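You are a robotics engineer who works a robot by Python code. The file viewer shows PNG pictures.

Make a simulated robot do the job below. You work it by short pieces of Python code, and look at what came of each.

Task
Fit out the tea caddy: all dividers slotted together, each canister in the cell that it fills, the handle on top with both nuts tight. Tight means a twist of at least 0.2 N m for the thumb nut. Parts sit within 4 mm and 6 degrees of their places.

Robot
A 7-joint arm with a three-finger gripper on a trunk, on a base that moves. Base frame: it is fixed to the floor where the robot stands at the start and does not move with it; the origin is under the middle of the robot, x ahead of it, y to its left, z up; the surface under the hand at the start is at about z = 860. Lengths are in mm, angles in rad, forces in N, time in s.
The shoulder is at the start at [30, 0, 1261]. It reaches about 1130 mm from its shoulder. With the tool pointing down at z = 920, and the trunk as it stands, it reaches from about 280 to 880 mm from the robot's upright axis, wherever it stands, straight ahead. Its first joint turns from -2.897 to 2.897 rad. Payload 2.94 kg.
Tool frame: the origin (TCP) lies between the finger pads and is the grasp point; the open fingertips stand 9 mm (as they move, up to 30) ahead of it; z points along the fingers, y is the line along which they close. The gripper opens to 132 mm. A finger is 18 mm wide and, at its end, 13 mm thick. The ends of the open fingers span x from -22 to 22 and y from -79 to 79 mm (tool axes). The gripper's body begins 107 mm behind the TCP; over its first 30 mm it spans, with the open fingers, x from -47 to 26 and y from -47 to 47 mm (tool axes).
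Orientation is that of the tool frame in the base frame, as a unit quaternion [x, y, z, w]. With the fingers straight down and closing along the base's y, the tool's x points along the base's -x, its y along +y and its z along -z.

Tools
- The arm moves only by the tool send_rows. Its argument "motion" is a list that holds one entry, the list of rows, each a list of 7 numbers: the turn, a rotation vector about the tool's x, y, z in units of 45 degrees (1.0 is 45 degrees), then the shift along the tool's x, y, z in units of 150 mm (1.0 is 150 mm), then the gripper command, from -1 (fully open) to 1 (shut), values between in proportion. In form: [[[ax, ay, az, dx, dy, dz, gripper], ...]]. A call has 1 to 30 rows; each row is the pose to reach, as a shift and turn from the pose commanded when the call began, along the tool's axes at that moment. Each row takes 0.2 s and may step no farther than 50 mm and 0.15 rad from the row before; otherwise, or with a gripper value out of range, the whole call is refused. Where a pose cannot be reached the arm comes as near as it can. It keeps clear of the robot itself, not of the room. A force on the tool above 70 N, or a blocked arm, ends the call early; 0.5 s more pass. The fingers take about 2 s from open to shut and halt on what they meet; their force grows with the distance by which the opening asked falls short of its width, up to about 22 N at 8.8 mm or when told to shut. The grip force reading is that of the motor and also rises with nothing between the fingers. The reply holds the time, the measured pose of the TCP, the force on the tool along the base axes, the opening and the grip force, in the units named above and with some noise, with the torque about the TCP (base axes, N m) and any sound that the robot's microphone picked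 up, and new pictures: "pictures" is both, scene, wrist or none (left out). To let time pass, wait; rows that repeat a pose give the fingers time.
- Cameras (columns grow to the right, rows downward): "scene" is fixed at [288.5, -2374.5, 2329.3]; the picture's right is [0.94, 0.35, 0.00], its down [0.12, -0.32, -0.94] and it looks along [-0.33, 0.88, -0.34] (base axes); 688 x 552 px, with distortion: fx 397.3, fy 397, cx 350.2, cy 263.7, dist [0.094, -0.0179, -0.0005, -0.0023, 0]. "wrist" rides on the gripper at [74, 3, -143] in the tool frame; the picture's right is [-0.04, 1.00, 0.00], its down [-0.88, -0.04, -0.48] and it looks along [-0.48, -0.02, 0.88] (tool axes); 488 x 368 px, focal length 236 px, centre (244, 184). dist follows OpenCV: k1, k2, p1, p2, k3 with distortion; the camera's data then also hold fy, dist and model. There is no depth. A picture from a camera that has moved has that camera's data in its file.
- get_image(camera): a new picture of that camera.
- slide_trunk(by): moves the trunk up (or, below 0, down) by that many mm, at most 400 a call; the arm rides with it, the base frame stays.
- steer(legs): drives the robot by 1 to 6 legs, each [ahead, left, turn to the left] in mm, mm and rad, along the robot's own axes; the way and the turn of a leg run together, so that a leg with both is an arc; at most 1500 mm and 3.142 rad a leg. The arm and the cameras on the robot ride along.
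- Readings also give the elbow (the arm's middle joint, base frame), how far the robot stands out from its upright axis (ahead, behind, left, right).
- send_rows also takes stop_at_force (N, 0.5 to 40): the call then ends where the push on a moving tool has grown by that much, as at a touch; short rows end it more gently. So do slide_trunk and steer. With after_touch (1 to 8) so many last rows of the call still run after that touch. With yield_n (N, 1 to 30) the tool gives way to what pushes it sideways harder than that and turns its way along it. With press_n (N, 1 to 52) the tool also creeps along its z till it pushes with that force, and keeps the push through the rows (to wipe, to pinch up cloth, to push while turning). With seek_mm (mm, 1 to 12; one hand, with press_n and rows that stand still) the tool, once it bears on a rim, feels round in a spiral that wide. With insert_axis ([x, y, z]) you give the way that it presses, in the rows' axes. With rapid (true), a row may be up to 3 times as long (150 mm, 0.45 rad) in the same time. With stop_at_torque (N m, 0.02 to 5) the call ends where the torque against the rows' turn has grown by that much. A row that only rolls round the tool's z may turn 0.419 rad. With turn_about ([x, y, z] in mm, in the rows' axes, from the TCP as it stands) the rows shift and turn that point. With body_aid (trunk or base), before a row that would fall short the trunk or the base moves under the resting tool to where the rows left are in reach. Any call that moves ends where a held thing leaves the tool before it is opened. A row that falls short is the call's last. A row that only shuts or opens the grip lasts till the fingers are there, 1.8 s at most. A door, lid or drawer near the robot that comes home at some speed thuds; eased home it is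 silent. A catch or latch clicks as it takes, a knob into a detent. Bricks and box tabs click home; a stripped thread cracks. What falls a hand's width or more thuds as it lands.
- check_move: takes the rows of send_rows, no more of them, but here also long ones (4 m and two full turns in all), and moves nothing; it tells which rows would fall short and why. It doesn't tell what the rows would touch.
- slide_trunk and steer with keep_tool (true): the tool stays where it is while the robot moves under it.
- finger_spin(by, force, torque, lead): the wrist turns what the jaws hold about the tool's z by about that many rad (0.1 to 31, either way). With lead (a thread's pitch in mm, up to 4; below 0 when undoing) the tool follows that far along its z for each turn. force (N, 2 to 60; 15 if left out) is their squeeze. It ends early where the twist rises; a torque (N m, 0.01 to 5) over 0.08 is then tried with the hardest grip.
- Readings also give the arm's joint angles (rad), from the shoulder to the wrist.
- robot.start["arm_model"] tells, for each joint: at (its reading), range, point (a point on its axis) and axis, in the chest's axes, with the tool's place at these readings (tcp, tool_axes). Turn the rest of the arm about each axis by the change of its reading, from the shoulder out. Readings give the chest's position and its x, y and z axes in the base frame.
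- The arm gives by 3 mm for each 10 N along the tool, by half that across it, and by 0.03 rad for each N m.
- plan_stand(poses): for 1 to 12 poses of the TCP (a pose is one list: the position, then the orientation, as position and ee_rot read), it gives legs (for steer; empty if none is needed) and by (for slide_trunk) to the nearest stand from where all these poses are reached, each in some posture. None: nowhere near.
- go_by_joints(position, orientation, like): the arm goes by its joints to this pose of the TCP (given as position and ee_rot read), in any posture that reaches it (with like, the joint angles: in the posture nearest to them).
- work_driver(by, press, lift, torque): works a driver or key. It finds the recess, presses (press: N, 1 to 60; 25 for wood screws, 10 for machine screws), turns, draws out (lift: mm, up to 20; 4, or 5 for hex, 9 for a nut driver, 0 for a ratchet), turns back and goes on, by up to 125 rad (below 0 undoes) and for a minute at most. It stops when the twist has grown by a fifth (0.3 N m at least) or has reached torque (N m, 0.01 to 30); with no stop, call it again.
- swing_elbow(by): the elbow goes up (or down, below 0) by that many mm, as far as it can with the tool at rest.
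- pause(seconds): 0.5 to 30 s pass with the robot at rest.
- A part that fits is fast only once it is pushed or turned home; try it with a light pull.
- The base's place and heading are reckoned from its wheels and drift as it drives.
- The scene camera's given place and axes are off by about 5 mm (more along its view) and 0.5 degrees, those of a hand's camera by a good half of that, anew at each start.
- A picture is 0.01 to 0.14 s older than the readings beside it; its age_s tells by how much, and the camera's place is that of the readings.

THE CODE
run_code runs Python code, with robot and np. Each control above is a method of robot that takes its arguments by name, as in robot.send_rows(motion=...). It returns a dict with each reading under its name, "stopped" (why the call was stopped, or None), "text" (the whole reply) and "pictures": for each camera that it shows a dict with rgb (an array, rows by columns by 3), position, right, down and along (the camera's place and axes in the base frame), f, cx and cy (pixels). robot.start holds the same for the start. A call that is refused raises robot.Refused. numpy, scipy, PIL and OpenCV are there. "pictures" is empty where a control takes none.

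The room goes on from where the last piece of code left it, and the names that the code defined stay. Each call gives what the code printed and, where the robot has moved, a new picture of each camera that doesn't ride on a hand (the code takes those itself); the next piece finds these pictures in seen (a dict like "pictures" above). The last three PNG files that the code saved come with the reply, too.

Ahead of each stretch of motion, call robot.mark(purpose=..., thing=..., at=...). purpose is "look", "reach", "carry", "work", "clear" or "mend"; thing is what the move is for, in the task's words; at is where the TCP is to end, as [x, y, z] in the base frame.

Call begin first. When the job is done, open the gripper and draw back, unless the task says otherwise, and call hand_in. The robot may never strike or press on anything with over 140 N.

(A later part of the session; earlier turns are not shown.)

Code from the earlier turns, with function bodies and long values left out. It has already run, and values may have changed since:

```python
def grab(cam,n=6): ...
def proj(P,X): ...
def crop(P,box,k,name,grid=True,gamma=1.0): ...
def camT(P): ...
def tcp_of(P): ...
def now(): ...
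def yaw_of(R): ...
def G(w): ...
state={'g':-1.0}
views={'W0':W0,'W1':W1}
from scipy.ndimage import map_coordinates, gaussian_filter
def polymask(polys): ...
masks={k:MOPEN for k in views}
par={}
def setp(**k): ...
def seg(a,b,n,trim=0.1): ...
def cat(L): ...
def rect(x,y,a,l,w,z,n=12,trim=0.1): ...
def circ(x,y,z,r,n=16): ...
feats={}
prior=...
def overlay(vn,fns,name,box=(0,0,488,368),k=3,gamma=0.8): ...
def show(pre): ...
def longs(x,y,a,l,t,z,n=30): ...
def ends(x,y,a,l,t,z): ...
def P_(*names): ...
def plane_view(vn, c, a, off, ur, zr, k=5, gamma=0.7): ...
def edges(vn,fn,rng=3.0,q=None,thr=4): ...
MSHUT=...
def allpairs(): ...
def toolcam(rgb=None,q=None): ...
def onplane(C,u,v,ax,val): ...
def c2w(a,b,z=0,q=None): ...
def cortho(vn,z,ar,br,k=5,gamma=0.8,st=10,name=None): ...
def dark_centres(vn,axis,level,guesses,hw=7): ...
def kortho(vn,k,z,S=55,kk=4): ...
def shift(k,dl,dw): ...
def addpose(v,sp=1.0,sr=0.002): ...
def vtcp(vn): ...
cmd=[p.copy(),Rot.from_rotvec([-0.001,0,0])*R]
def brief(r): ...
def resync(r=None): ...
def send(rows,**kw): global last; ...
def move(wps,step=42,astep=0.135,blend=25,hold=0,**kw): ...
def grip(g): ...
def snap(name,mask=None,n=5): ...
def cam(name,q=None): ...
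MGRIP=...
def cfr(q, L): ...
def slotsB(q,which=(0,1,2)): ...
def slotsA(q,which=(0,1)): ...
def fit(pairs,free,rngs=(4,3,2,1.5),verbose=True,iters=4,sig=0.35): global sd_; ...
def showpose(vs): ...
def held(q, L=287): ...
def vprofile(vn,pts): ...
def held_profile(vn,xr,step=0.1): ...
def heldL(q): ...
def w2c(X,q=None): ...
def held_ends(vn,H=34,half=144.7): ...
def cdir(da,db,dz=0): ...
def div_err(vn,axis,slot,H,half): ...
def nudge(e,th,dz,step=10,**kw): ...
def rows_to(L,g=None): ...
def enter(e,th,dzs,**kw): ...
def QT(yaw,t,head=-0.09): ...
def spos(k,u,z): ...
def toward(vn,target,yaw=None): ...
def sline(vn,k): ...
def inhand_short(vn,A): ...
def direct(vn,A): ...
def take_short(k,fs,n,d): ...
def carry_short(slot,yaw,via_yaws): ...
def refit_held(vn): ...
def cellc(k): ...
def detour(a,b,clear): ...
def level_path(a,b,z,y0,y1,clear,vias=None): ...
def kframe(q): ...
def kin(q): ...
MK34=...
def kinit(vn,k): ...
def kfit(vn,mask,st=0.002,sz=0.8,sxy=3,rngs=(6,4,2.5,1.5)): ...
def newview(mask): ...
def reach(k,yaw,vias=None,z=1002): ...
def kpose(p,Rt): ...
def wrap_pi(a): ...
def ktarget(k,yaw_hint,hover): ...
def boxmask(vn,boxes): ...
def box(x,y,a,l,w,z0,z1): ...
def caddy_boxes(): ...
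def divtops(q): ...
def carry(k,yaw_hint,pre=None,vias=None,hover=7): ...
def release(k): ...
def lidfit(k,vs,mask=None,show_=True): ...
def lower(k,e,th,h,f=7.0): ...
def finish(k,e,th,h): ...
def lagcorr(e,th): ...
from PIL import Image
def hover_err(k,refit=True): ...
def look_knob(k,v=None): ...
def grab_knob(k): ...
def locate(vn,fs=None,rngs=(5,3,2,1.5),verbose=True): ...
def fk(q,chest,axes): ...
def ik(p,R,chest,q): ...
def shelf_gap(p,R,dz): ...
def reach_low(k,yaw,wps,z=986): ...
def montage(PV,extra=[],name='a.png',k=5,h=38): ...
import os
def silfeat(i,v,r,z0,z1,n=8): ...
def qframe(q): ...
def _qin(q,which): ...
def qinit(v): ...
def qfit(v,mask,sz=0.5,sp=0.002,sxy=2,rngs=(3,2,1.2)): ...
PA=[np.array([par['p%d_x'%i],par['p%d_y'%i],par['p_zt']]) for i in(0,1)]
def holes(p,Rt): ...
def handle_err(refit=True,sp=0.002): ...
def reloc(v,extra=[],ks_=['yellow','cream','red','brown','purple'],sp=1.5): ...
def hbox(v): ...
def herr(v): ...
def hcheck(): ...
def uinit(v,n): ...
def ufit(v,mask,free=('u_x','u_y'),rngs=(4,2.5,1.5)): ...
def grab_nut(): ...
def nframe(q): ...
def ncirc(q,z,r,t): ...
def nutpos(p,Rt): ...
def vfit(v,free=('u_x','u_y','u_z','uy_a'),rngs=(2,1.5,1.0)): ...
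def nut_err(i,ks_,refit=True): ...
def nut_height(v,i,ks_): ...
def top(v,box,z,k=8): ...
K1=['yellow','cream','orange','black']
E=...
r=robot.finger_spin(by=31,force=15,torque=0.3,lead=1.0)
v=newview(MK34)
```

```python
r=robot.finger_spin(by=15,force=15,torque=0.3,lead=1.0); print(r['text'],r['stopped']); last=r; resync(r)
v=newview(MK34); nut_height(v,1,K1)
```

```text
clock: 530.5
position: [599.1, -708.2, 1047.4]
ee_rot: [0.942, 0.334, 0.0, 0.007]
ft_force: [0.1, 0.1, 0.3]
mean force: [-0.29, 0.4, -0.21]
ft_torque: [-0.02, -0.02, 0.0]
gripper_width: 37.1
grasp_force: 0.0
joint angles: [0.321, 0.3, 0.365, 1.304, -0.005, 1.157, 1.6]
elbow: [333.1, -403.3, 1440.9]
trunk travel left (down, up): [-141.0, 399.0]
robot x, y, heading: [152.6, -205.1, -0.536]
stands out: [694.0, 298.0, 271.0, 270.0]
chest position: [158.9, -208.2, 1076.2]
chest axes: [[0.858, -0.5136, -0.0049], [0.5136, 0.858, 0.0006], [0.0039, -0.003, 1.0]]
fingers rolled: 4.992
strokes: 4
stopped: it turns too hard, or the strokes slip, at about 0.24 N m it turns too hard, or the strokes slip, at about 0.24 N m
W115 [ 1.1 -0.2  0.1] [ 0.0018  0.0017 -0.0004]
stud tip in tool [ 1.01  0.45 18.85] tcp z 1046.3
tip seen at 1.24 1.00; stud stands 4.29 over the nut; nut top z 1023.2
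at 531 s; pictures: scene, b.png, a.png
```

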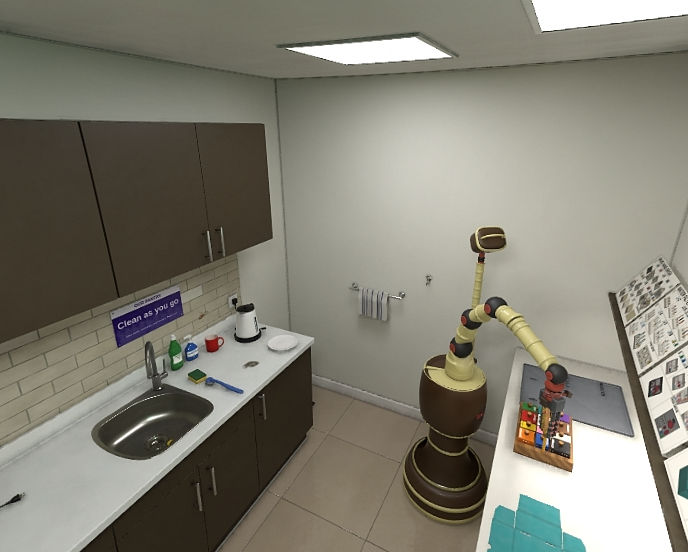

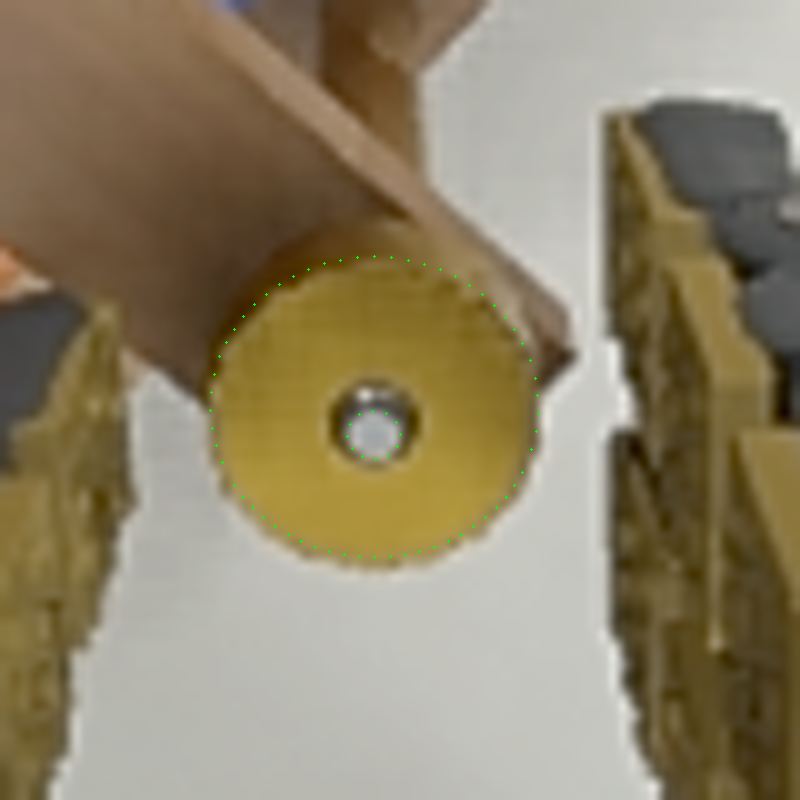

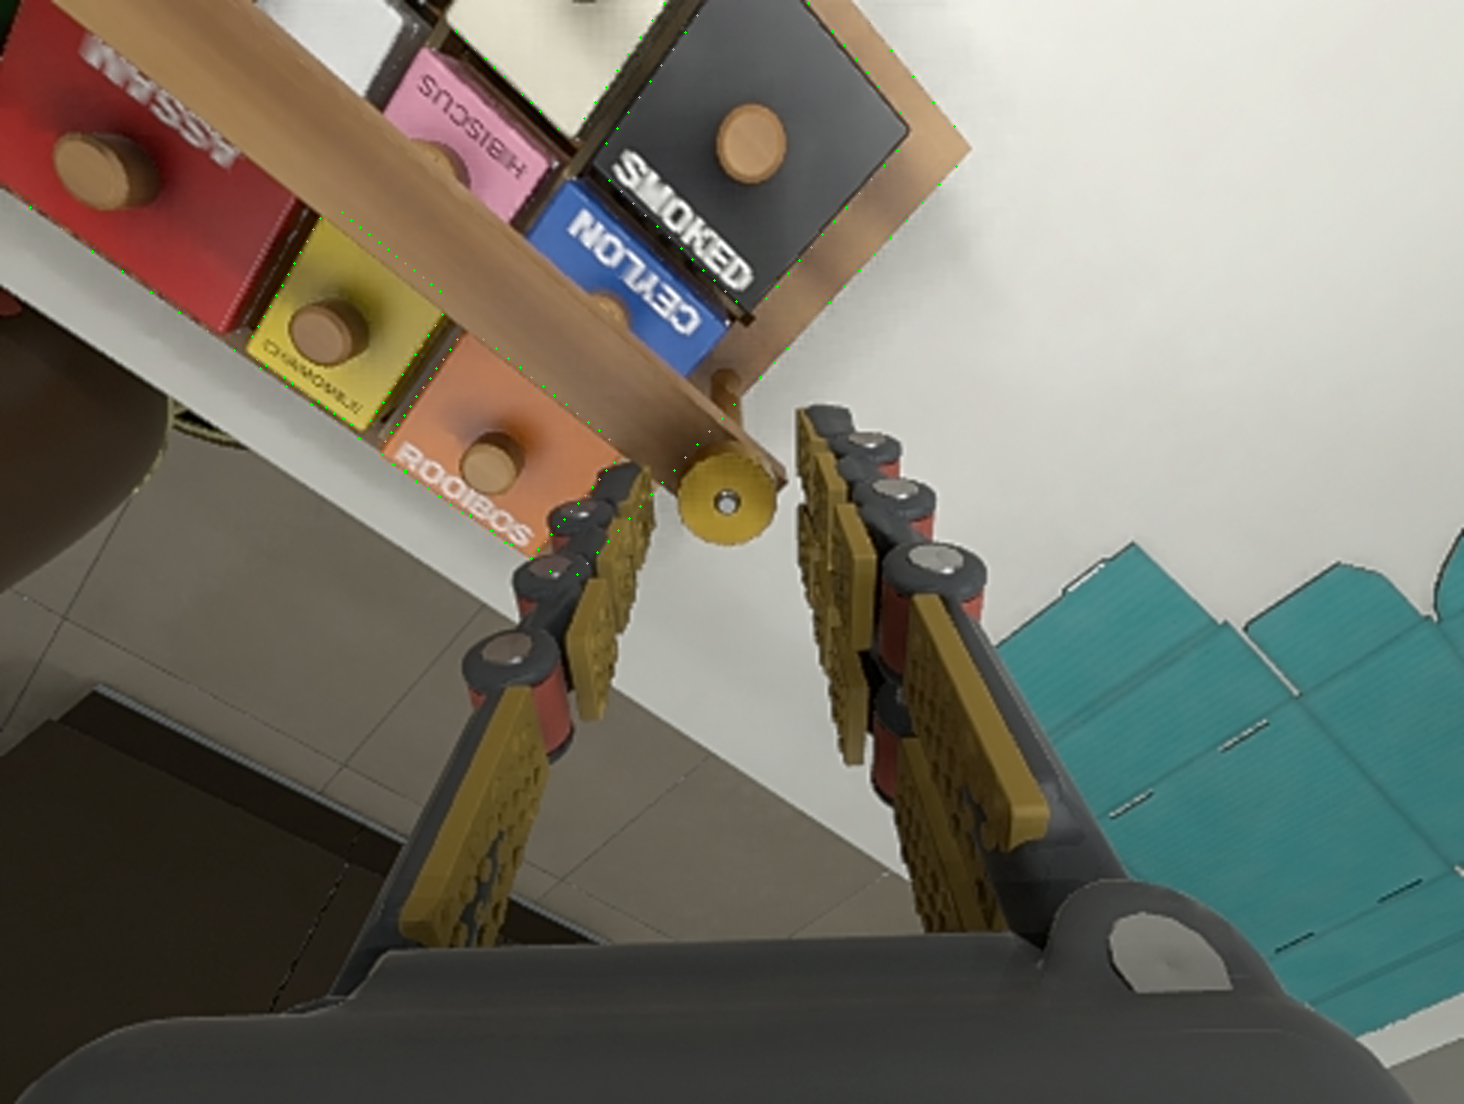

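```python
state['g']=G(37)
g=robot.get_image(camera='wrist'); print([k for k in g.keys()])
d=[0,0,0,1.0/150,0.5/150,0.0]
r=send([d+[1.0]]*6)
print('bias',r['ft_torque'])
for j in range(4):
    r=send([[0,0,a/(np.pi/4),0,0,0,1.0] for a in(0.035,0.07)],stop_at_torque=0.36); print(r['ft_torque'],r['ft_force'],r['stopped'])
    if r['stopped'] or r['ft_torque'][2]>0.30: break
```

```text
['stopped', 'text', 'taken', 'pictures']
t 531.8 tcp [ 598.5 -707.4 1047.1] -cmd [-0.3  1.   0.3] yaw -2.4598 zax [-0.0007 -0.0092] rot-cmd [0.0026 0.0028 0.    ] F [-1.5, 1.7, 0.4] T [0.05, 0.02, -0.03] w 24.4 gf 21.3 stopped None
    ['mean force: [-0.84, 0.82, 0.21]']
bias [0.05, 0.02, -0.03]
t 532.7 tcp [ 598.8 -707.7 1047.3] -cmd [0.  0.7 0.5] yaw -2.5232 zax [ 0.0058 -0.0076] rot-cmd [ 0.0042 -0.0036  0.0066] F [-1.8, 1.1, 1.3] T [0.09, 0.11, 0.06] w 24.4 gf 21.9 stopped None
[0.09, 0.11, 0.06] [-1.8, 1.1, 1.3] None
t 533.5 tcp [ 598.9 -707.8 1046.8] -cmd [ 0.1  0.6 -0. ] yaw -2.5939 zax [ 0.0019 -0.0057] rot-cmd [0.0062 0.0003 0.0059] F [-0.7, 0.8, 1.2] T [0.06, 0.04, 0.11] w 24.4 gf 21.8 stopped None
[0.06, 0.04, 0.11] [-0.7, 0.8, 1.2] None
t 534.2 tcp [ 598.5 -707.8 1046.1] -cmd [-0.3  0.6 -0.7] yaw -2.6645 zax [ 0.0055 -0.0061] rot-cmd [ 0.0058 -0.0034  0.0053] F [-0.5, 0.0, -0.1] T [-0.01, 0.01, 0.09] w 24.4 gf 22.4 stopped None
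[-0.01, 0.01, 0.09] [-0.5, 0.0, -0.1] None
t 535.0 tcp [ 599.  -708.1 1046.4] -cmd [ 0.3  0.3 -0.4] yaw -2.7331 zax [ 0.0057 -0.0084] rot-cmd [ 0.0034 -0.0035  0.0067] F [-0.6, 1.1, -0.1] T [0.0, 0.03, 0.1] w 24.1 gf 22.1 stopped None
[0.0, 0.03, 0.1] [-0.6, 1.1, -0.1] None
at 535 s; pictures: scene
```

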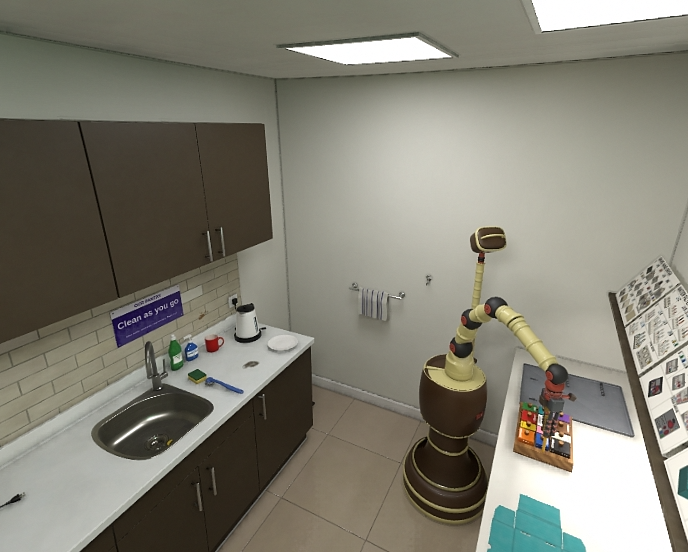

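```python
def knurl(v,cx,cy,cz,sect,name=None):
    C=cam('T:'+v); t=np.concatenate([np.arange(a,b,0.02) for a,b in sect]); rr=np.arange(10.8,14.6,0.1)
    X=np.stack([cx+rr[None]*np.cos(t)[:,None],cy+rr[None]*np.sin(t)[:,None],np.full((len(t),len(rr)),cz)],-1); uv=proj(C,X.reshape(-1,3))
    im=C['rgb'].astype(float); I=np.stack([map_coordinates(im[...,c],[uv[:,1],uv[:,0]],order=3) for c in range(3)],-1).reshape(len(t),len(rr),3)
    a=I[:,:4].mean(1,keepdims=True); b=I[:,-4:].mean(1,keepdims=True); a=gaussian_filter(a,(8,0,0)); b=gaussian_filter(b,(8,0,0))
    f=((I-b)*(a-b)).sum(2)/((a-b)**2).sum(2); r=rr[0]+f.sum(1)*0.1
    B=np.c_[np.ones_like(t),np.cos(t),np.sin(t),np.cos(2*t),np.sin(2*t),np.cos(3*t),np.sin(3*t),np.cos(5*t),np.sin(5*t)]; r=r-B@np.linalg.lstsq(B,r,rcond=None)[0]
    Ns=np.arange(10,48); A=np.array([(r*np.exp(-1j*n*t)).mean()*2 for n in Ns]); return Ns,A
full=[(-np.pi,np.pi)]
for vv,c,s in(('W99',(-0.81,1.4,26.3),full),('W108',(1.63,1.78,27.5),full),('W100',(0.71,0.11,19.5),full),('W109',(0.14,0.64,19.8),full)):
    Ns,A=knurl(vv,*c,s); j=np.argsort(-abs(A))[:3]; print(vv,[(int(Ns[m]),round(abs(A[m]),3),round(np.angle(A[m]),2)) for m in j])
v=newview(MSHUT); views[v]=grab('wrist',12)
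crop(views[v],(215,140,270,195),14,'a.png'); crop(views['W115'],(215,140,270,195),14,'b.png')
Image.fromarray(np.concatenate([np.array(Image.open('b.png')),np.array(Image.open('a.png'))],1)).save('a.png'); os.remove('b.png'); print(v)
```

```text
W99 [(18, np.float64(0.154), np.float64(3.08)), (17, np.float64(0.063), np.float64(-2.29)), (10, np.float64(0.046), np.float64(0.33))]
W108 [(18, np.float64(0.17), np.float64(-2.77)), (26, np.float64(0.05), np.float64(2.9)), (35, np.float64(0.048), np.float64(-2.56))]
W100 [(18, np.float64(0.131), np.float64(-2.13)), (17, np.float64(0.08), np.float64(-0.96)), (10, np.float64(0.068), np.float64(1.0))]
W109 [(18, np.float64(0.09), np.float64(-2.51)), (10, np.float64(0.081), np.float64(1.9)), (16, np.float64(0.063), np.float64(3.03))]
W116
at 535 s; pictures: a.png
```

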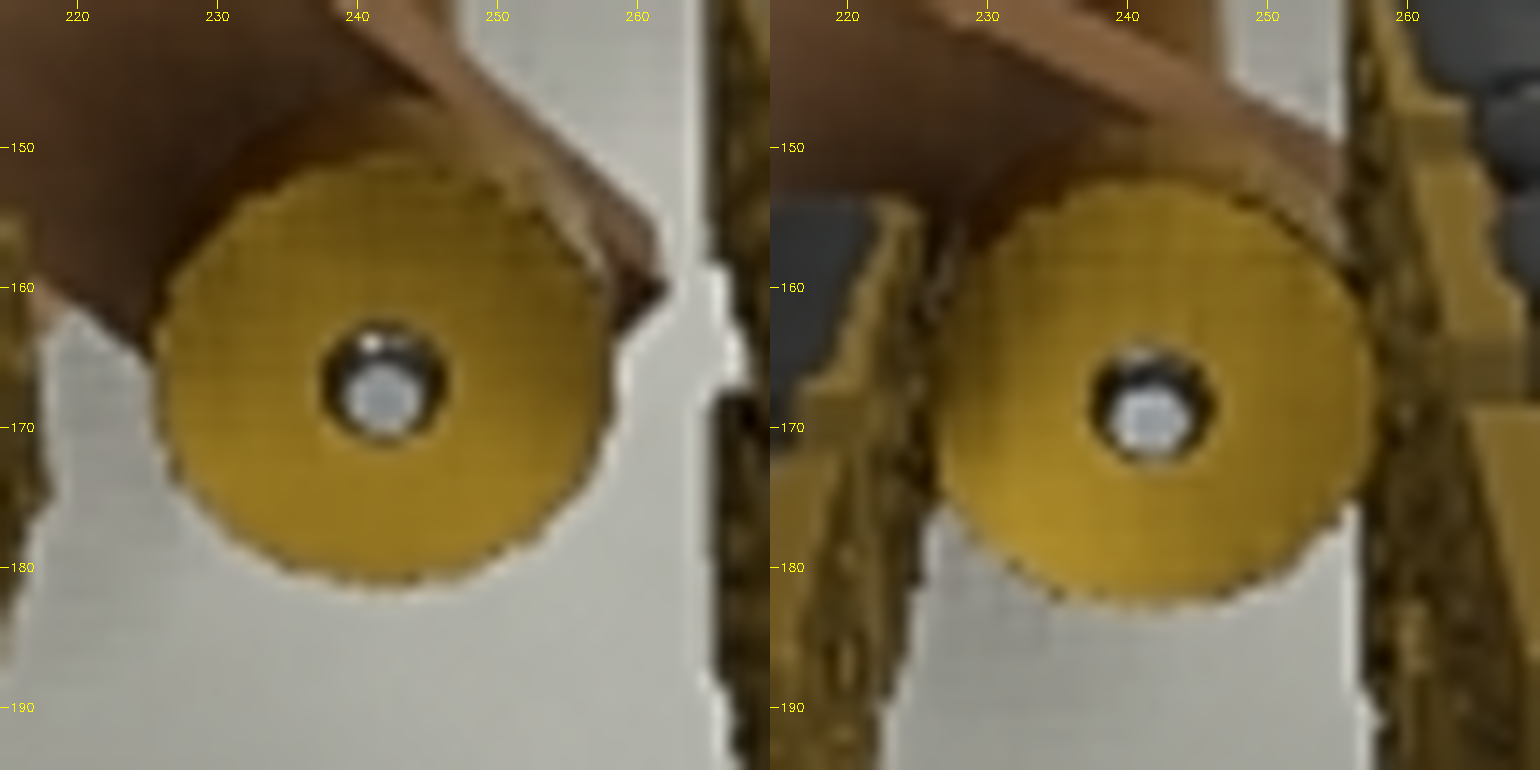

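```python
def centre(v,z):
    masks['T:'+v]=MGRIP*0; setp(u_x=0.5,u_y=0.7,u_z=z,ux_a=0,uy_a=0,u_r=12.6)
    for k in('u_x','u_y','u_z'): prior.pop(k,None)
    feats['vL']=lambda q:ncirc(q,0,q['u_r'],np.r_[np.linspace(np.pi-0.9,np.pi+0.9,30),np.linspace(-1.0,-0.1,12)])
    fit([('T:'+v,'vL')],['u_x','u_y'],rngs=(2.5,1.5,1.2),verbose=False); return par['u_x'],par['u_y'],z
def kphase(v,z=20.7,sects=((np.pi-0.9,np.pi+0.9),(-1.1,-0.05))):
    c=centre(v,z); C=cam('T:'+v); im=C['rgb'].astype(float); out=[]
    for a_,b_ in sects:
        t=np.arange(a_,b_,0.01); rr=np.arange(10.8,14.4,0.1)
        X=np.stack([c[0]+rr[None]*np.cos(t)[:,None],c[1]+rr[None]*np.sin(t)[:,None],np.full((len(t),len(rr)),z)],-1); uv=proj(C,X.reshape(-1,3))
        I=np.stack([map_coordinates(im[...,k],[uv[:,1],uv[:,0]],order=3) for k in range(3)],-1).reshape(len(t),len(rr),3)
        a=gaussian_filter(I[:,:4].mean(1,keepdims=True),(20,0,0)); b=gaussian_filter(I[:,-4:].mean(1,keepdims=True),(20,0,0))
        r=(((I-b)*(a-b)).sum(2)/((a-b)**2).sum(2)).sum(1)*0.1; tt_=t-t.mean()
        B=np.c_[np.cos(18*t),np.sin(18*t),np.ones_like(t),tt_,tt_**2]; w=np.linalg.lstsq(B,r,rcond=None)[0]
        out.append((round(np.hypot(w[0],w[1]),3),round(np.arctan2(w[1],w[0]),2),round((r-B@w).std(),3)))
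    yw=yaw_of(vtcp(v)[1]); wr=lambda x:round(float((x+np.pi)%(2*np.pi)-np.pi),2)
    print(v,np.round(c,2),'yaw %.3f'%yw,'amp,phase(tool),res',[tuple(map(float,o)) for o in out],'phase(world)',[wr(o[1]-18*yw) for o in out])
for vv in('W115','W116'): kphase(vv)
```

```text
W115 [ 1.38  0.94 20.7 ] yaw -2.460 amp,phase(tool),res [(0.08, 0.84, 0.117), (0.172, 1.38, 0.2)] phase(world) [1.14, 1.68]
W116 [ 0.09  0.68 20.7 ] yaw -2.733 amp,phase(tool),res [(0.114, 1.82, 0.187), (0.216, -2.77, 0.203)] phase(world) [0.75, 2.44]
at 535 s; pictures: none, as the robot has not moved
```

```python
r=send([[0,0,a/(np.pi/4),0,0,0,1.0] for a in(0.1,0.2,0.3,0.4,0.52)],stop_at_torque=0.16); print(r['text'])
v=newview(MSHUT); kphase(v)
```

```text
t 536.3 tcp [ 599.3 -708.2 1048.2] -cmd [0.5 0.2 1.4] yaw -3.0004 zax [ 0.0059 -0.0057] rot-cmd [ 0.005  -0.0015  0.2594] F [-0.9, 0.3, 0.6] T [0.03, -0.03, -0.08] w 24.1 gf 22.2 stopped stopped in row 4: the torque grew by the amount asked; the commanded pose is now the measured one
    ['stopped in row 4: the torque grew by the amount asked; the commanded pose is now the measured one']
clock: 536.3
position: [600.2, -707.8, 1048.7]
ee_rot: [0.997, 0.071, 0.003, 0.003]
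ft_force: [-0.9, 0.3, 0.6]
ft_torque: [0.03, -0.03, -0.08]
gripper_width: 24.1
grasp_force: 22.2
joint angles: [0.321, 0.305, 0.363, 1.299, 0.002, 1.161, 2.138]
elbow: [335.2, -399.8, 1441.7]
joints allow a turn about the tool's z of: [0.873, -5.061]
trunk travel left (down, up): [-141.0, 399.0]
robot x, y, heading: [152.6, -205.1, -0.536]
stands out: [723.0, 298.0, 271.0, 270.0]
chest position: [159.0, -208.2, 1076.2]
chest axes: [[0.858, -0.5137, -0.0049], [0.5137, 0.858, 0.0005], [0.004, -0.003, 1.0]]
stopped in row 4: the torque grew by the amount asked; the commanded pose is now the measured one
W117 [-2.00e-02  4.00e-01  2.07e+01] yaw -3.000 amp,phase(tool),res [(0.09, 0.9, 0.113), (0.184, 1.65, 0.127)] phase(world) [-1.64, -0.89]
at 536 s; pictures: scene
```

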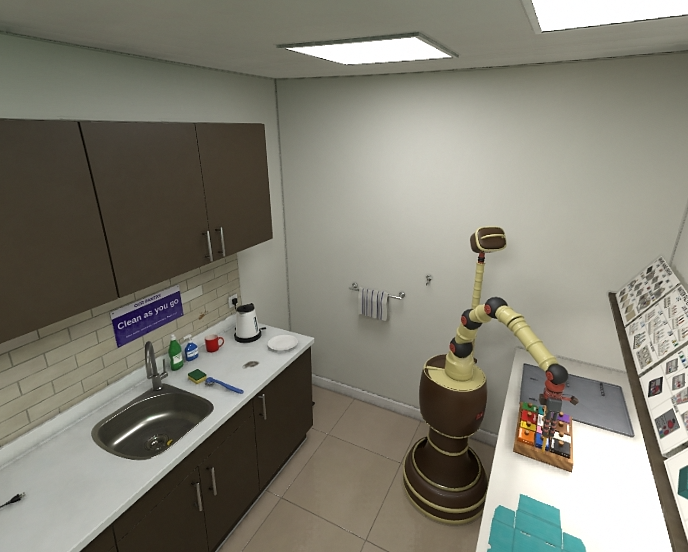

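```python
for j in range(4):
    r=robot.pause(seconds=0.5); print(r['clock'],r['ft_torque'],r['joint angles'][6],r['gripper_width'])
last=r
```

```text
536.8 [-0.01, -0.01, -0.09] 2.136 24.1
537.3 [-0.02, 0.01, -0.03] 2.136 24.1
537.8 [-0.07, 0.0, -0.02] 2.136 24.1
538.3 [-0.07, 0.03, -0.01] 2.136 24.1
at 538 s; pictures: scene
```

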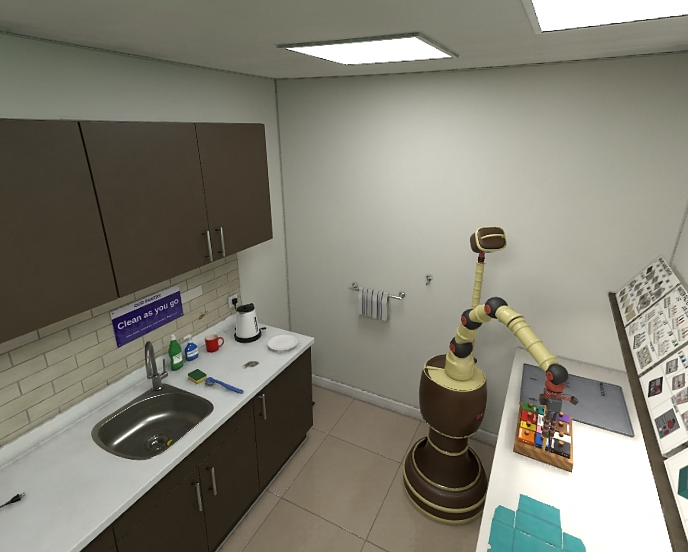

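```python
r=robot.finger_spin(by=3,force=22,torque=0.3,lead=1.0); print(r['text'],r['stopped']); last=r; resync(r)
v=newview(MK34); views[v]=grab('wrist',12); nut_height(v,1,K1); kphase(v)
```

```text
clock: 549.6
position: [600.4, -707.7, 1048.5]
ee_rot: [0.991, -0.13, 0.001, 0.002]
ft_force: [0.3, -0.1, 0.7]
mean force: [0.24, -0.4, -0.23]
ft_torque: [0.0, -0.01, -0.02]
gripper_width: 36.4
grasp_force: 0.1
joint angles: [0.319, 0.311, 0.361, 1.293, -0.003, 1.168, 2.543]
elbow: [334.4, -401.3, 1440.0]
trunk travel left (down, up): [-141.0, 399.0]
robot x, y, heading: [152.6, -205.1, -0.536]
stands out: [736.0, 298.0, 271.0, 270.0]
chest position: [158.9, -208.2, 1076.2]
chest axes: [[0.858, -0.5136, -0.0049], [0.5136, 0.858, 0.0006], [0.0039, -0.003, 1.0]]
fingers rolled: 0.017
strokes: 2
stopped: the twist at the wrist rose to the torque asked for the twist at the wrist rose to the torque asked for
W118 [ 0.6  0.1 -1.2] [0.0001 0.0007 0.0005]
stud tip in tool [-0.54  2.06 17.9 ] tcp z 1045.4
tip seen at 0.32 1.05; stud stands 2.13 over the nut; nut top z 1025.3
W118 [ 0.05  1.07 20.7 ] yaw 2.880 amp,phase(tool),res [(0.209, -0.21, 0.211), (0.186, 0.64, 0.107)] phase(world) [-1.79, -0.94]
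at 550 s; pictures: scene, b.png, a.png
```

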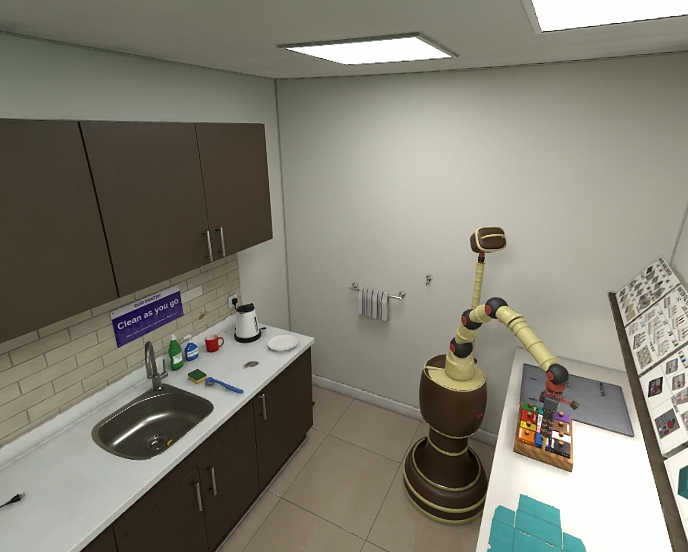

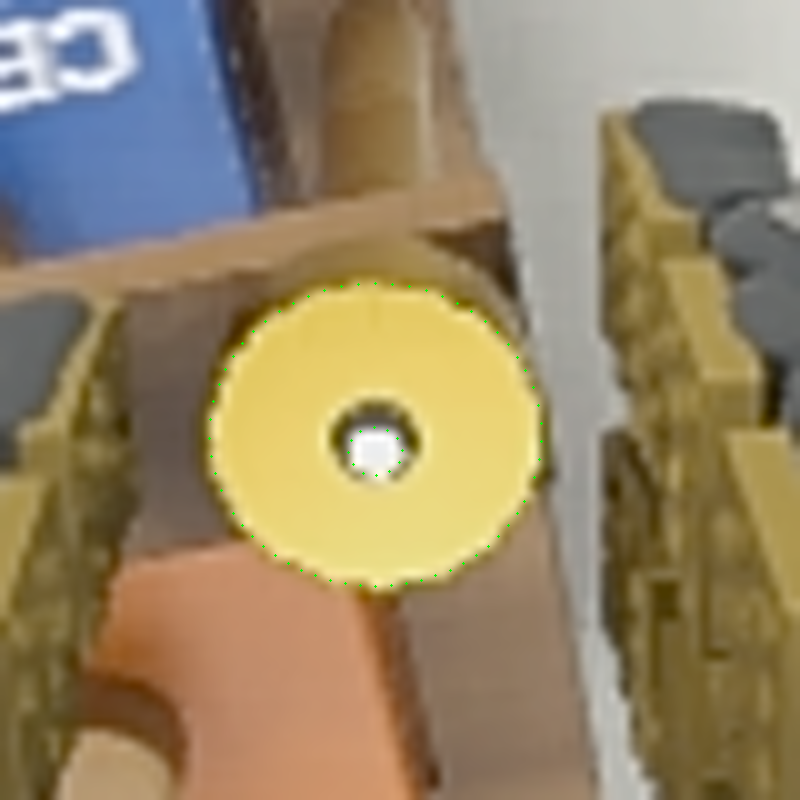

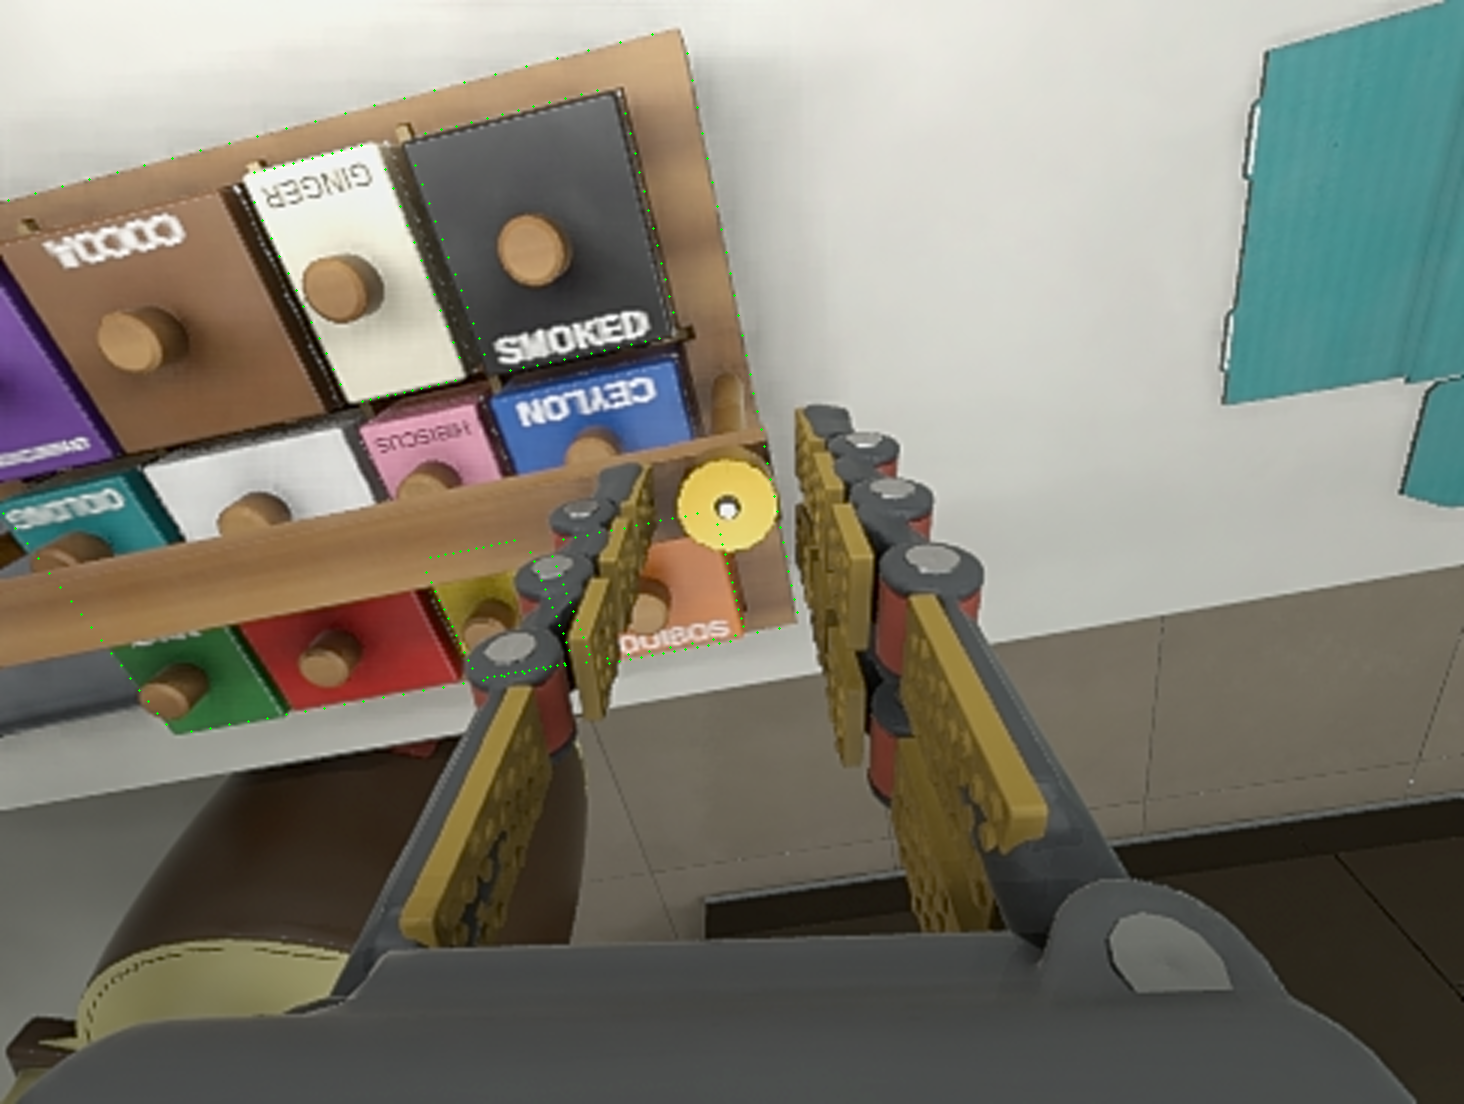

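```python
kphase('W107')
y=yaw_of(cmd[1]); y=y-2*np.pi if y>0 else y; p=cmd[0].copy(); yn=-1.6; T=np.array([*PA[0][:2],1047.5])-[1.5,1.5,0]
robot.mark(purpose='reach',thing='first thumb nut',at=[629,-404,1047]); state['g']=G(36.5)
move([([p[0],p[1],1076],y),([T[0],T[1],1076],yn,G(41)),(T,yn)],step=42,astep=0.145,blend=9)
v=newview(MK34); views[v]=grab('wrist',12); nut_height(v,0,['green','purple','red','brown']); kphase(v)
```

```text
W107 [ 1.71  0.88 20.7 ] yaw -1.054 amp,phase(tool),res [(0.1, 2.1, 0.255), (0.207, 2.44, 0.096)] phase(world) [2.22, 2.56]
t 554.1 tcp [ 626.9 -407.7 1045.4] -cmd [-1.  -2.  -2.1] yaw -1.5939 zax [ 0.0025 -0.0047] rot-cmd [-0.0047 -0.0025  0.0061] F [-0.2, 0.9, 0.4] T [0.0, 0.01, -0.01] w 40.9 gf 0.0 stopped None
W119 [-0.2  0.8 -0.2] [ 0.0012 -0.0003 -0.0017]
stud tip in tool [ 3.61  2.97 18.08] tcp z 1045.6
tip seen at 3.81 3.14; stud stands 1.86 over the nut; nut top z 1025.6
W119 [ 3.49  3.04 20.7 ] yaw -1.596 amp,phase(tool),res [(0.15, -0.03, 0.119), (0.264, -0.52, 0.09)] phase(world) [-2.73, 3.07]
at 554 s; pictures: scene, b.png, a.png
```

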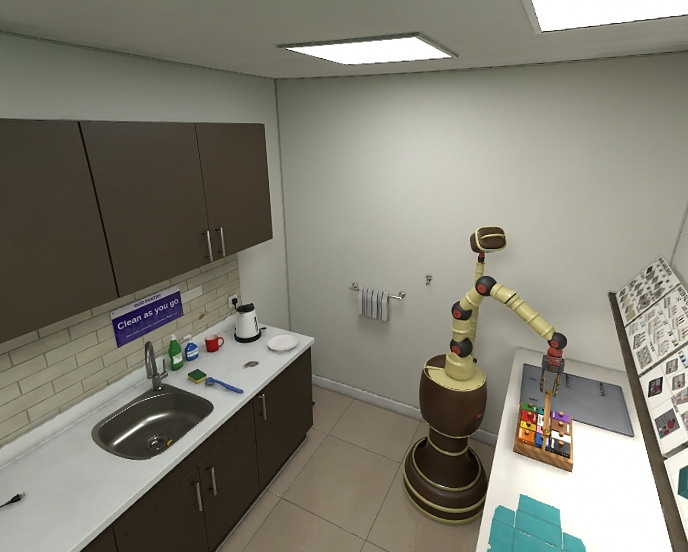

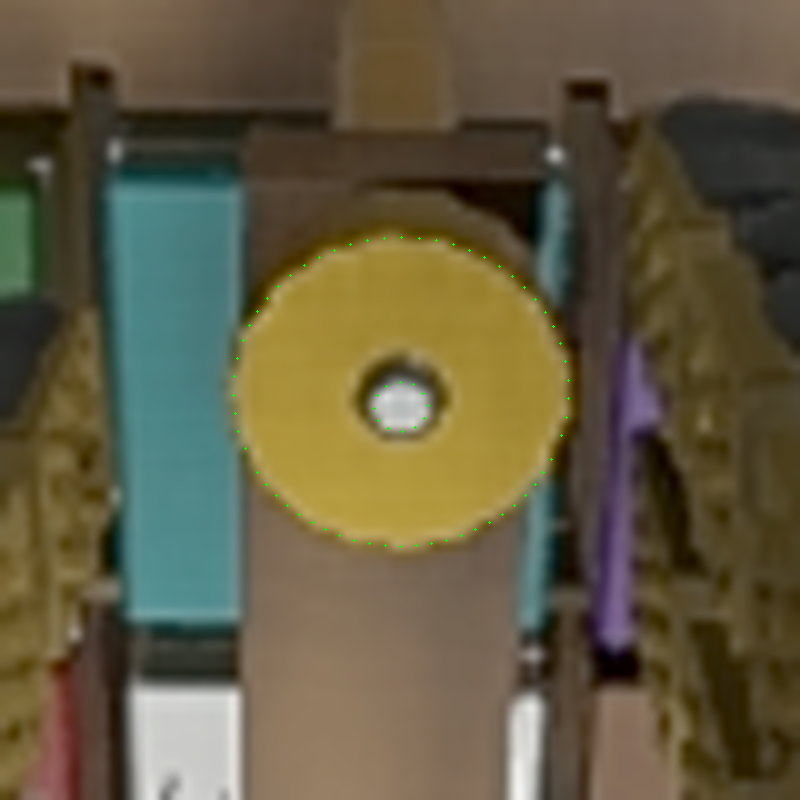

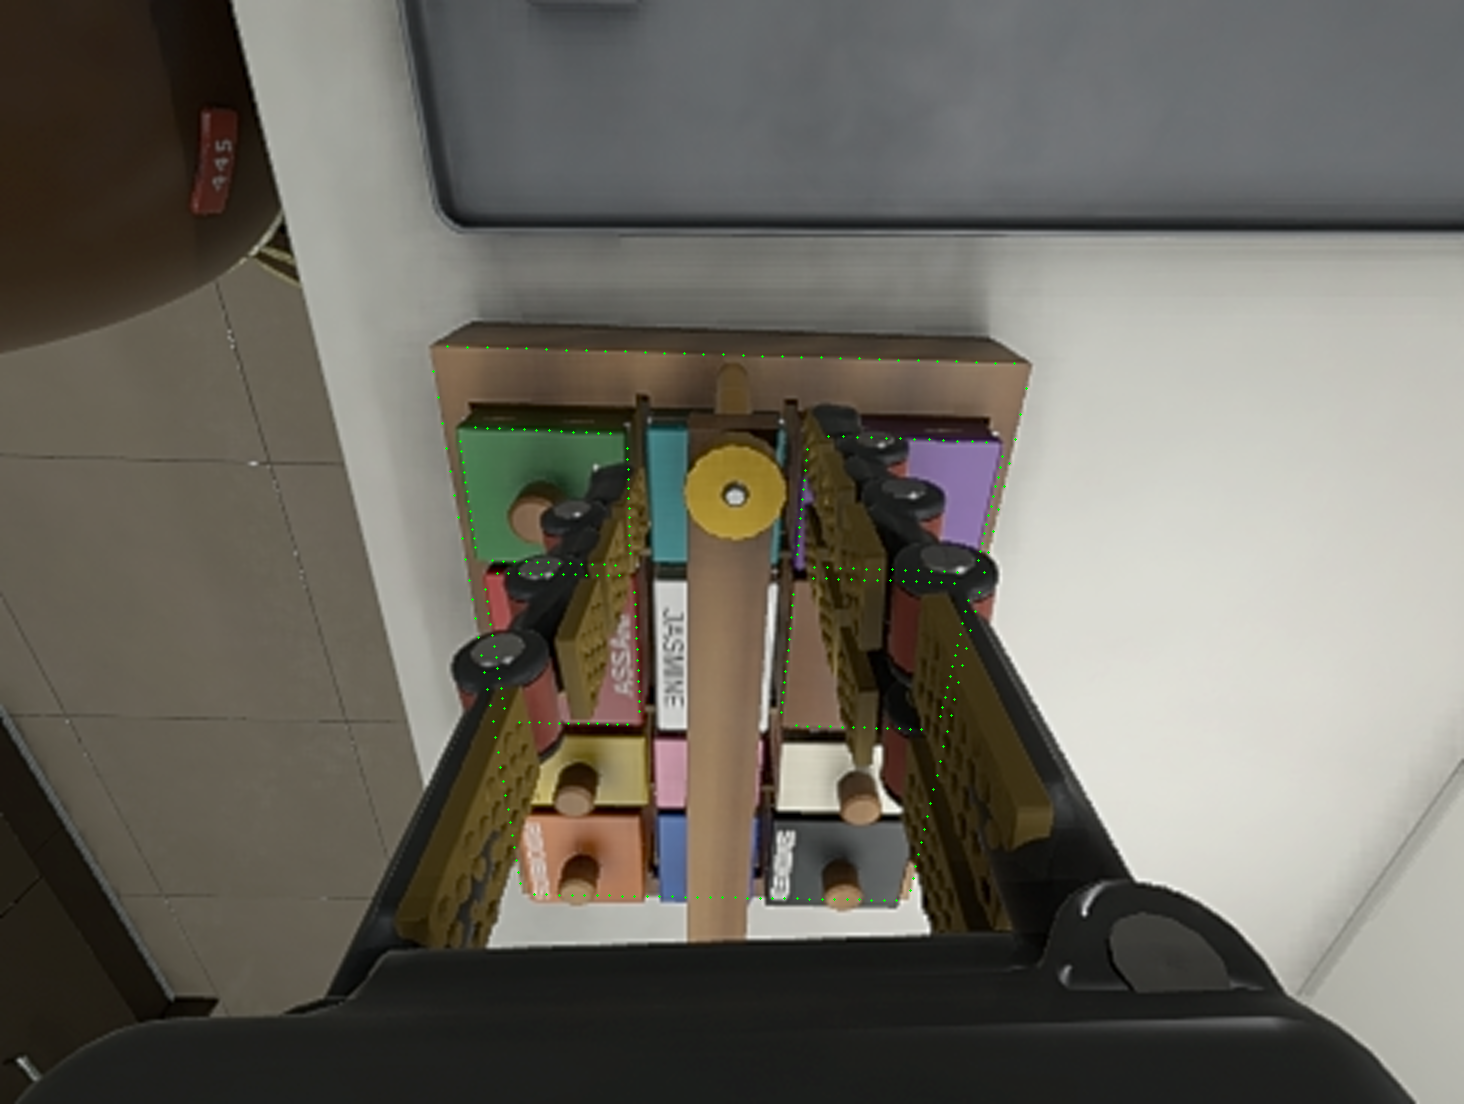

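```python
robot.mark(purpose='work',thing='first thumb nut',at=[629,-404,1046])
send([[0,0,0,3.3/150,2.4/150,-0.3/150,G(35)]]*2)
v=newview(MK34); c=centre(v,20.3); print(c)
if np.hypot(c[0],c[1]-0.45)<1.6:
    r=robot.finger_spin(by=3,force=22,torque=0.3,lead=1.0); print(r['text'],r['stopped']); last=r; resync(r)
    v=newview(MK34); views[v]=grab('wrist',12); nut_height(v,0,['green','purple','red','brown']); kphase(v)
```

```text
t 555.1 tcp [ 628.8 -404.2 1045.1] -cmd [-1.6 -1.7 -2.7] yaw -1.5963 zax [ 0.001  -0.0033] rot-cmd [-0.0033 -0.001   0.0037] F [0.0, -0.9, 0.7] T [0.03, -0.01, 0.0] w 34.7 gf 0.0 stopped None
(0.5442233459452525, 0.6320487169798217, 20.3)
clock: 569.6
position: [631.9, -401.4, 1045.3]
ee_rot: [0.731, 0.682, -0.002, -0.001]
ft_force: [0.5, 0.3, -0.3]
mean force: [-0.59, 0.11, -0.25]
ft_torque: [0.01, 0.0, 0.01]
gripper_width: 37.0
grasp_force: 0.2
joint angles: [-0.155, -0.079, 0.469, 1.716, -0.002, 1.033, 1.258]
elbow: [276.9, -262.3, 1489.4]
trunk travel left (down, up): [-141.0, 399.0]
robot x, y, heading: [152.6, -205.1, -0.536]
stands out: [565.0, 298.0, 275.0, 270.0]
chest position: [158.7, -206.7, 1076.9]
chest axes: [[0.858, -0.5136, -0.0035], [0.5136, 0.858, -0.0014], [0.0037, -0.0006, 1.0]]
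fingers rolled: 0.838
strokes: 2
stopped: the twist at the wrist rose to the torque asked for the twist at the wrist rose to the torque asked for
W121 [-0.3 -2.2  0.7] [ 0.0058 -0.0013 -0.0007]
stud tip in tool [-0.41  0.25 16.97] tcp z 1044.5
tip seen at -0.94 0.19; stud stands 1.96 over the nut; nut top z 1025.5
W121 [-1.86  0.03 20.7 ] yaw -1.641 amp,phase(tool),res [(0.187, 1.95, 0.153), (0.231, 1.86, 0.09)] phase(world) [0.08, -0.01]
at 570 s; pictures: scene, b.png, a.png
```

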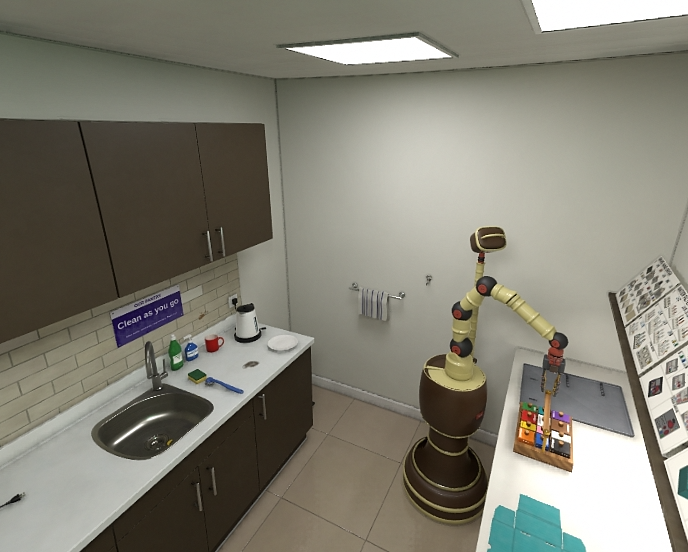

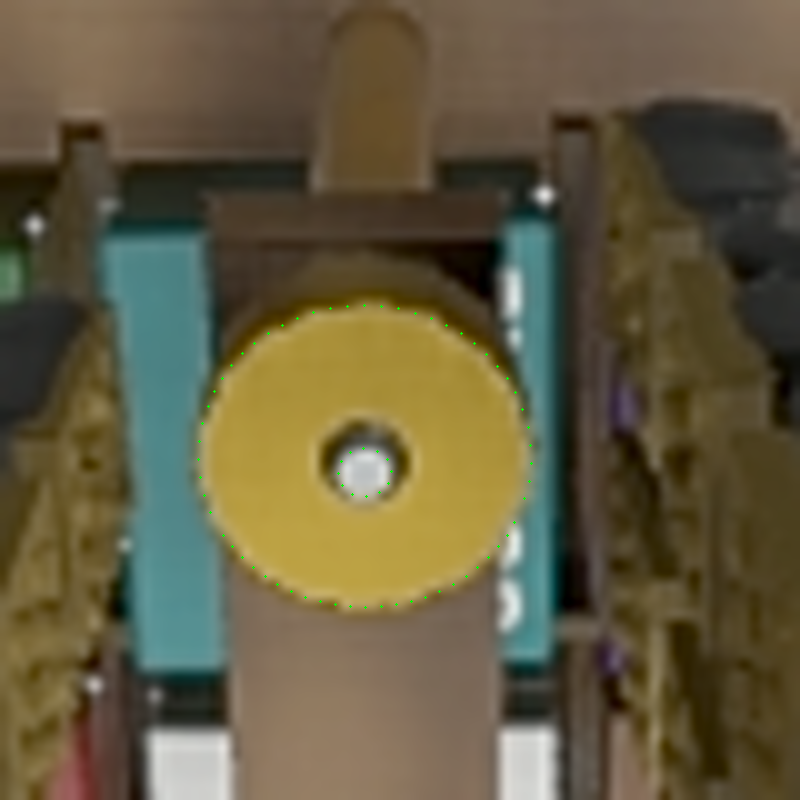

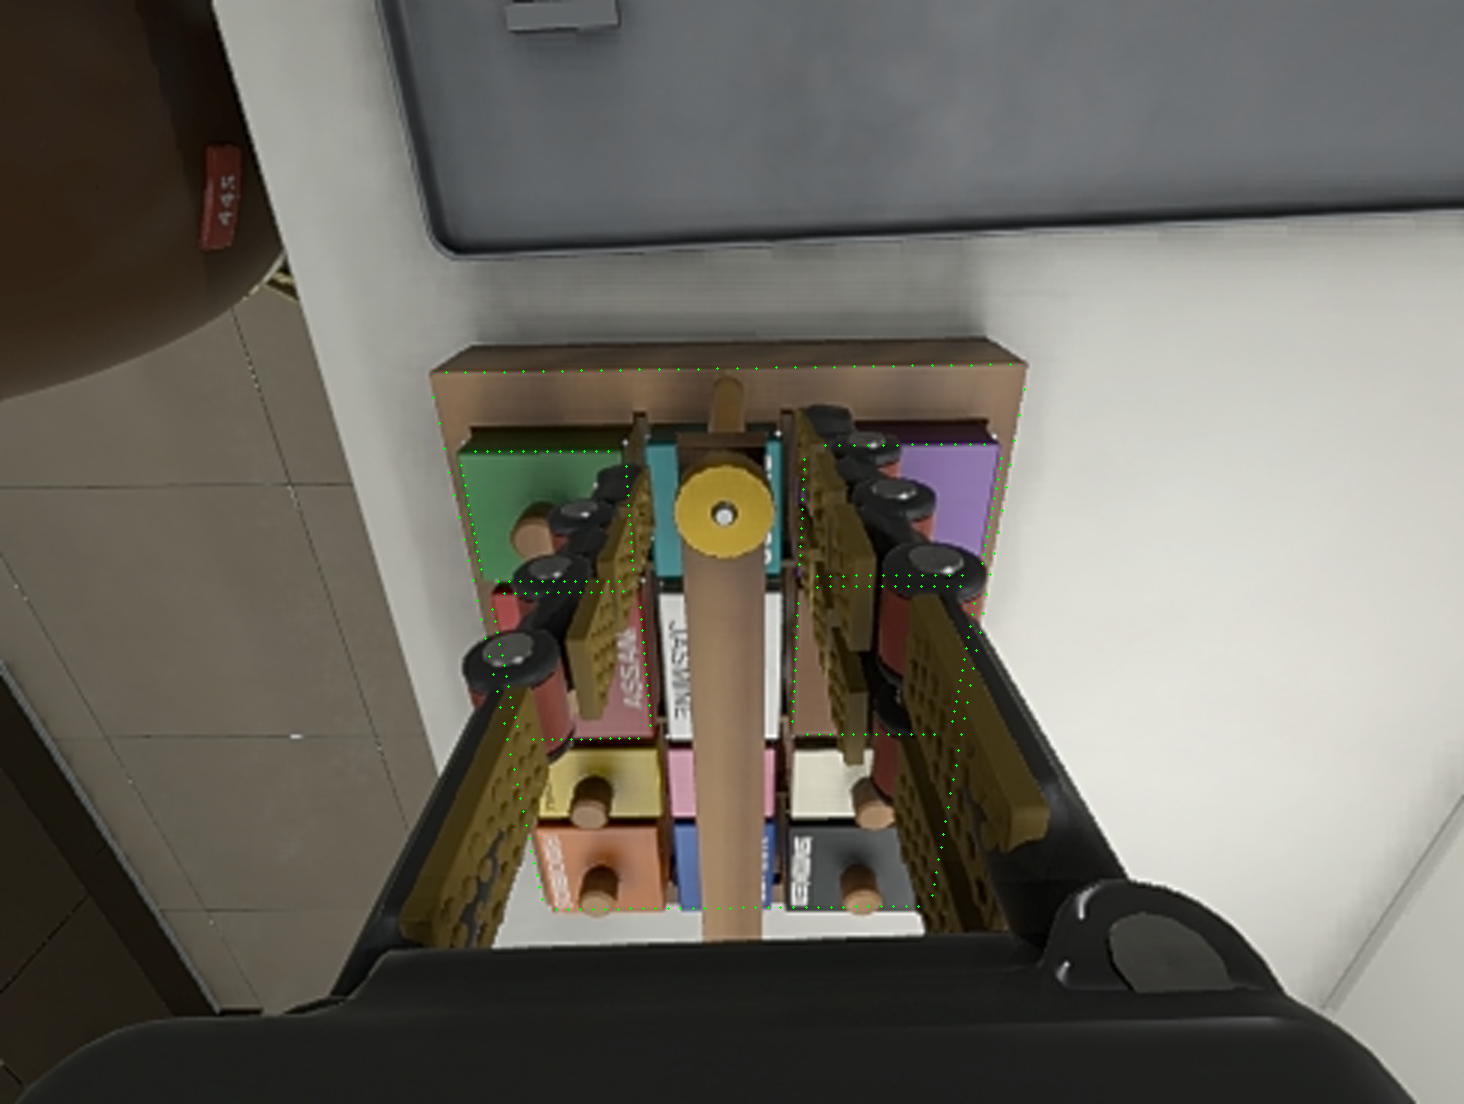

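```python
state['g']=G(37)
send([[0,0,0,-1.0/150,-0.3/150,-0.8/150,G(33)]])
r=robot.finger_spin(by=3,force=22,torque=0.3,lead=1.0); print(r['text'],r['stopped']); last=r; resync(r)
v=newview(MK34); views[v]=grab('wrist',12); nut_height(v,0,['green','purple','red','brown']); kphase(v)
```

```text
t 570.8 tcp [ 630.6 -403.6 1045.3] -cmd [ 0.2 -0.7 -0.2] yaw -1.6422 zax [0.0013 0.0006] rot-cmd [ 0.0024 -0.0047 -0.0015] F [-0.3, 0.9, -0.7] T [0.01, -0.02, 0.01] w 47.1 gf 0.0 stopped None
clock: 581.7
position: [629.3, -404.8, 1044.9]
ee_rot: [0.779, 0.628, 0.001, -0.001]
ft_force: [0.0, -0.2, 0.0]
mean force: [-0.45, -0.87, -0.15]
ft_torque: [-0.02, -0.02, 0.0]
gripper_width: 37.5
grasp_force: 0.0
joint angles: [-0.148, -0.079, 0.468, 1.716, 0.005, 1.031, 1.393]
elbow: [273.7, -260.1, 1492.0]
trunk travel left (down, up): [-141.0, 399.0]
robot x, y, heading: [152.6, -205.1, -0.536]
stands out: [565.0, 298.0, 274.0, 270.0]
chest position: [158.6, -206.7, 1076.9]
chest axes: [[0.858, -0.5136, -0.0035], [0.5136, 0.858, -0.0013], [0.0037, -0.0006, 1.0]]
fingers rolled: 0.017
strokes: 2
stopped: the twist at the wrist rose to the torque asked for the twist at the wrist rose to the torque asked for
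W122 [ 0.9  1.  -0.6] [-0.0008  0.0007 -0.0009]
stud tip in tool [ 0.96 -0.12 17.61] tcp z 1045.1
tip seen at 1.17 0.23; stud stands 1.99 over the nut; nut top z 1025.5
W122 [ 0.59  0.08 20.7 ] yaw -1.788 amp,phase(tool),res [(0.137, 2.62, 0.145), (0.155, 1.5, 0.109)] phase(world) [-2.9, 2.26]
at 582 s; pictures: scene, b.png, a.png
```

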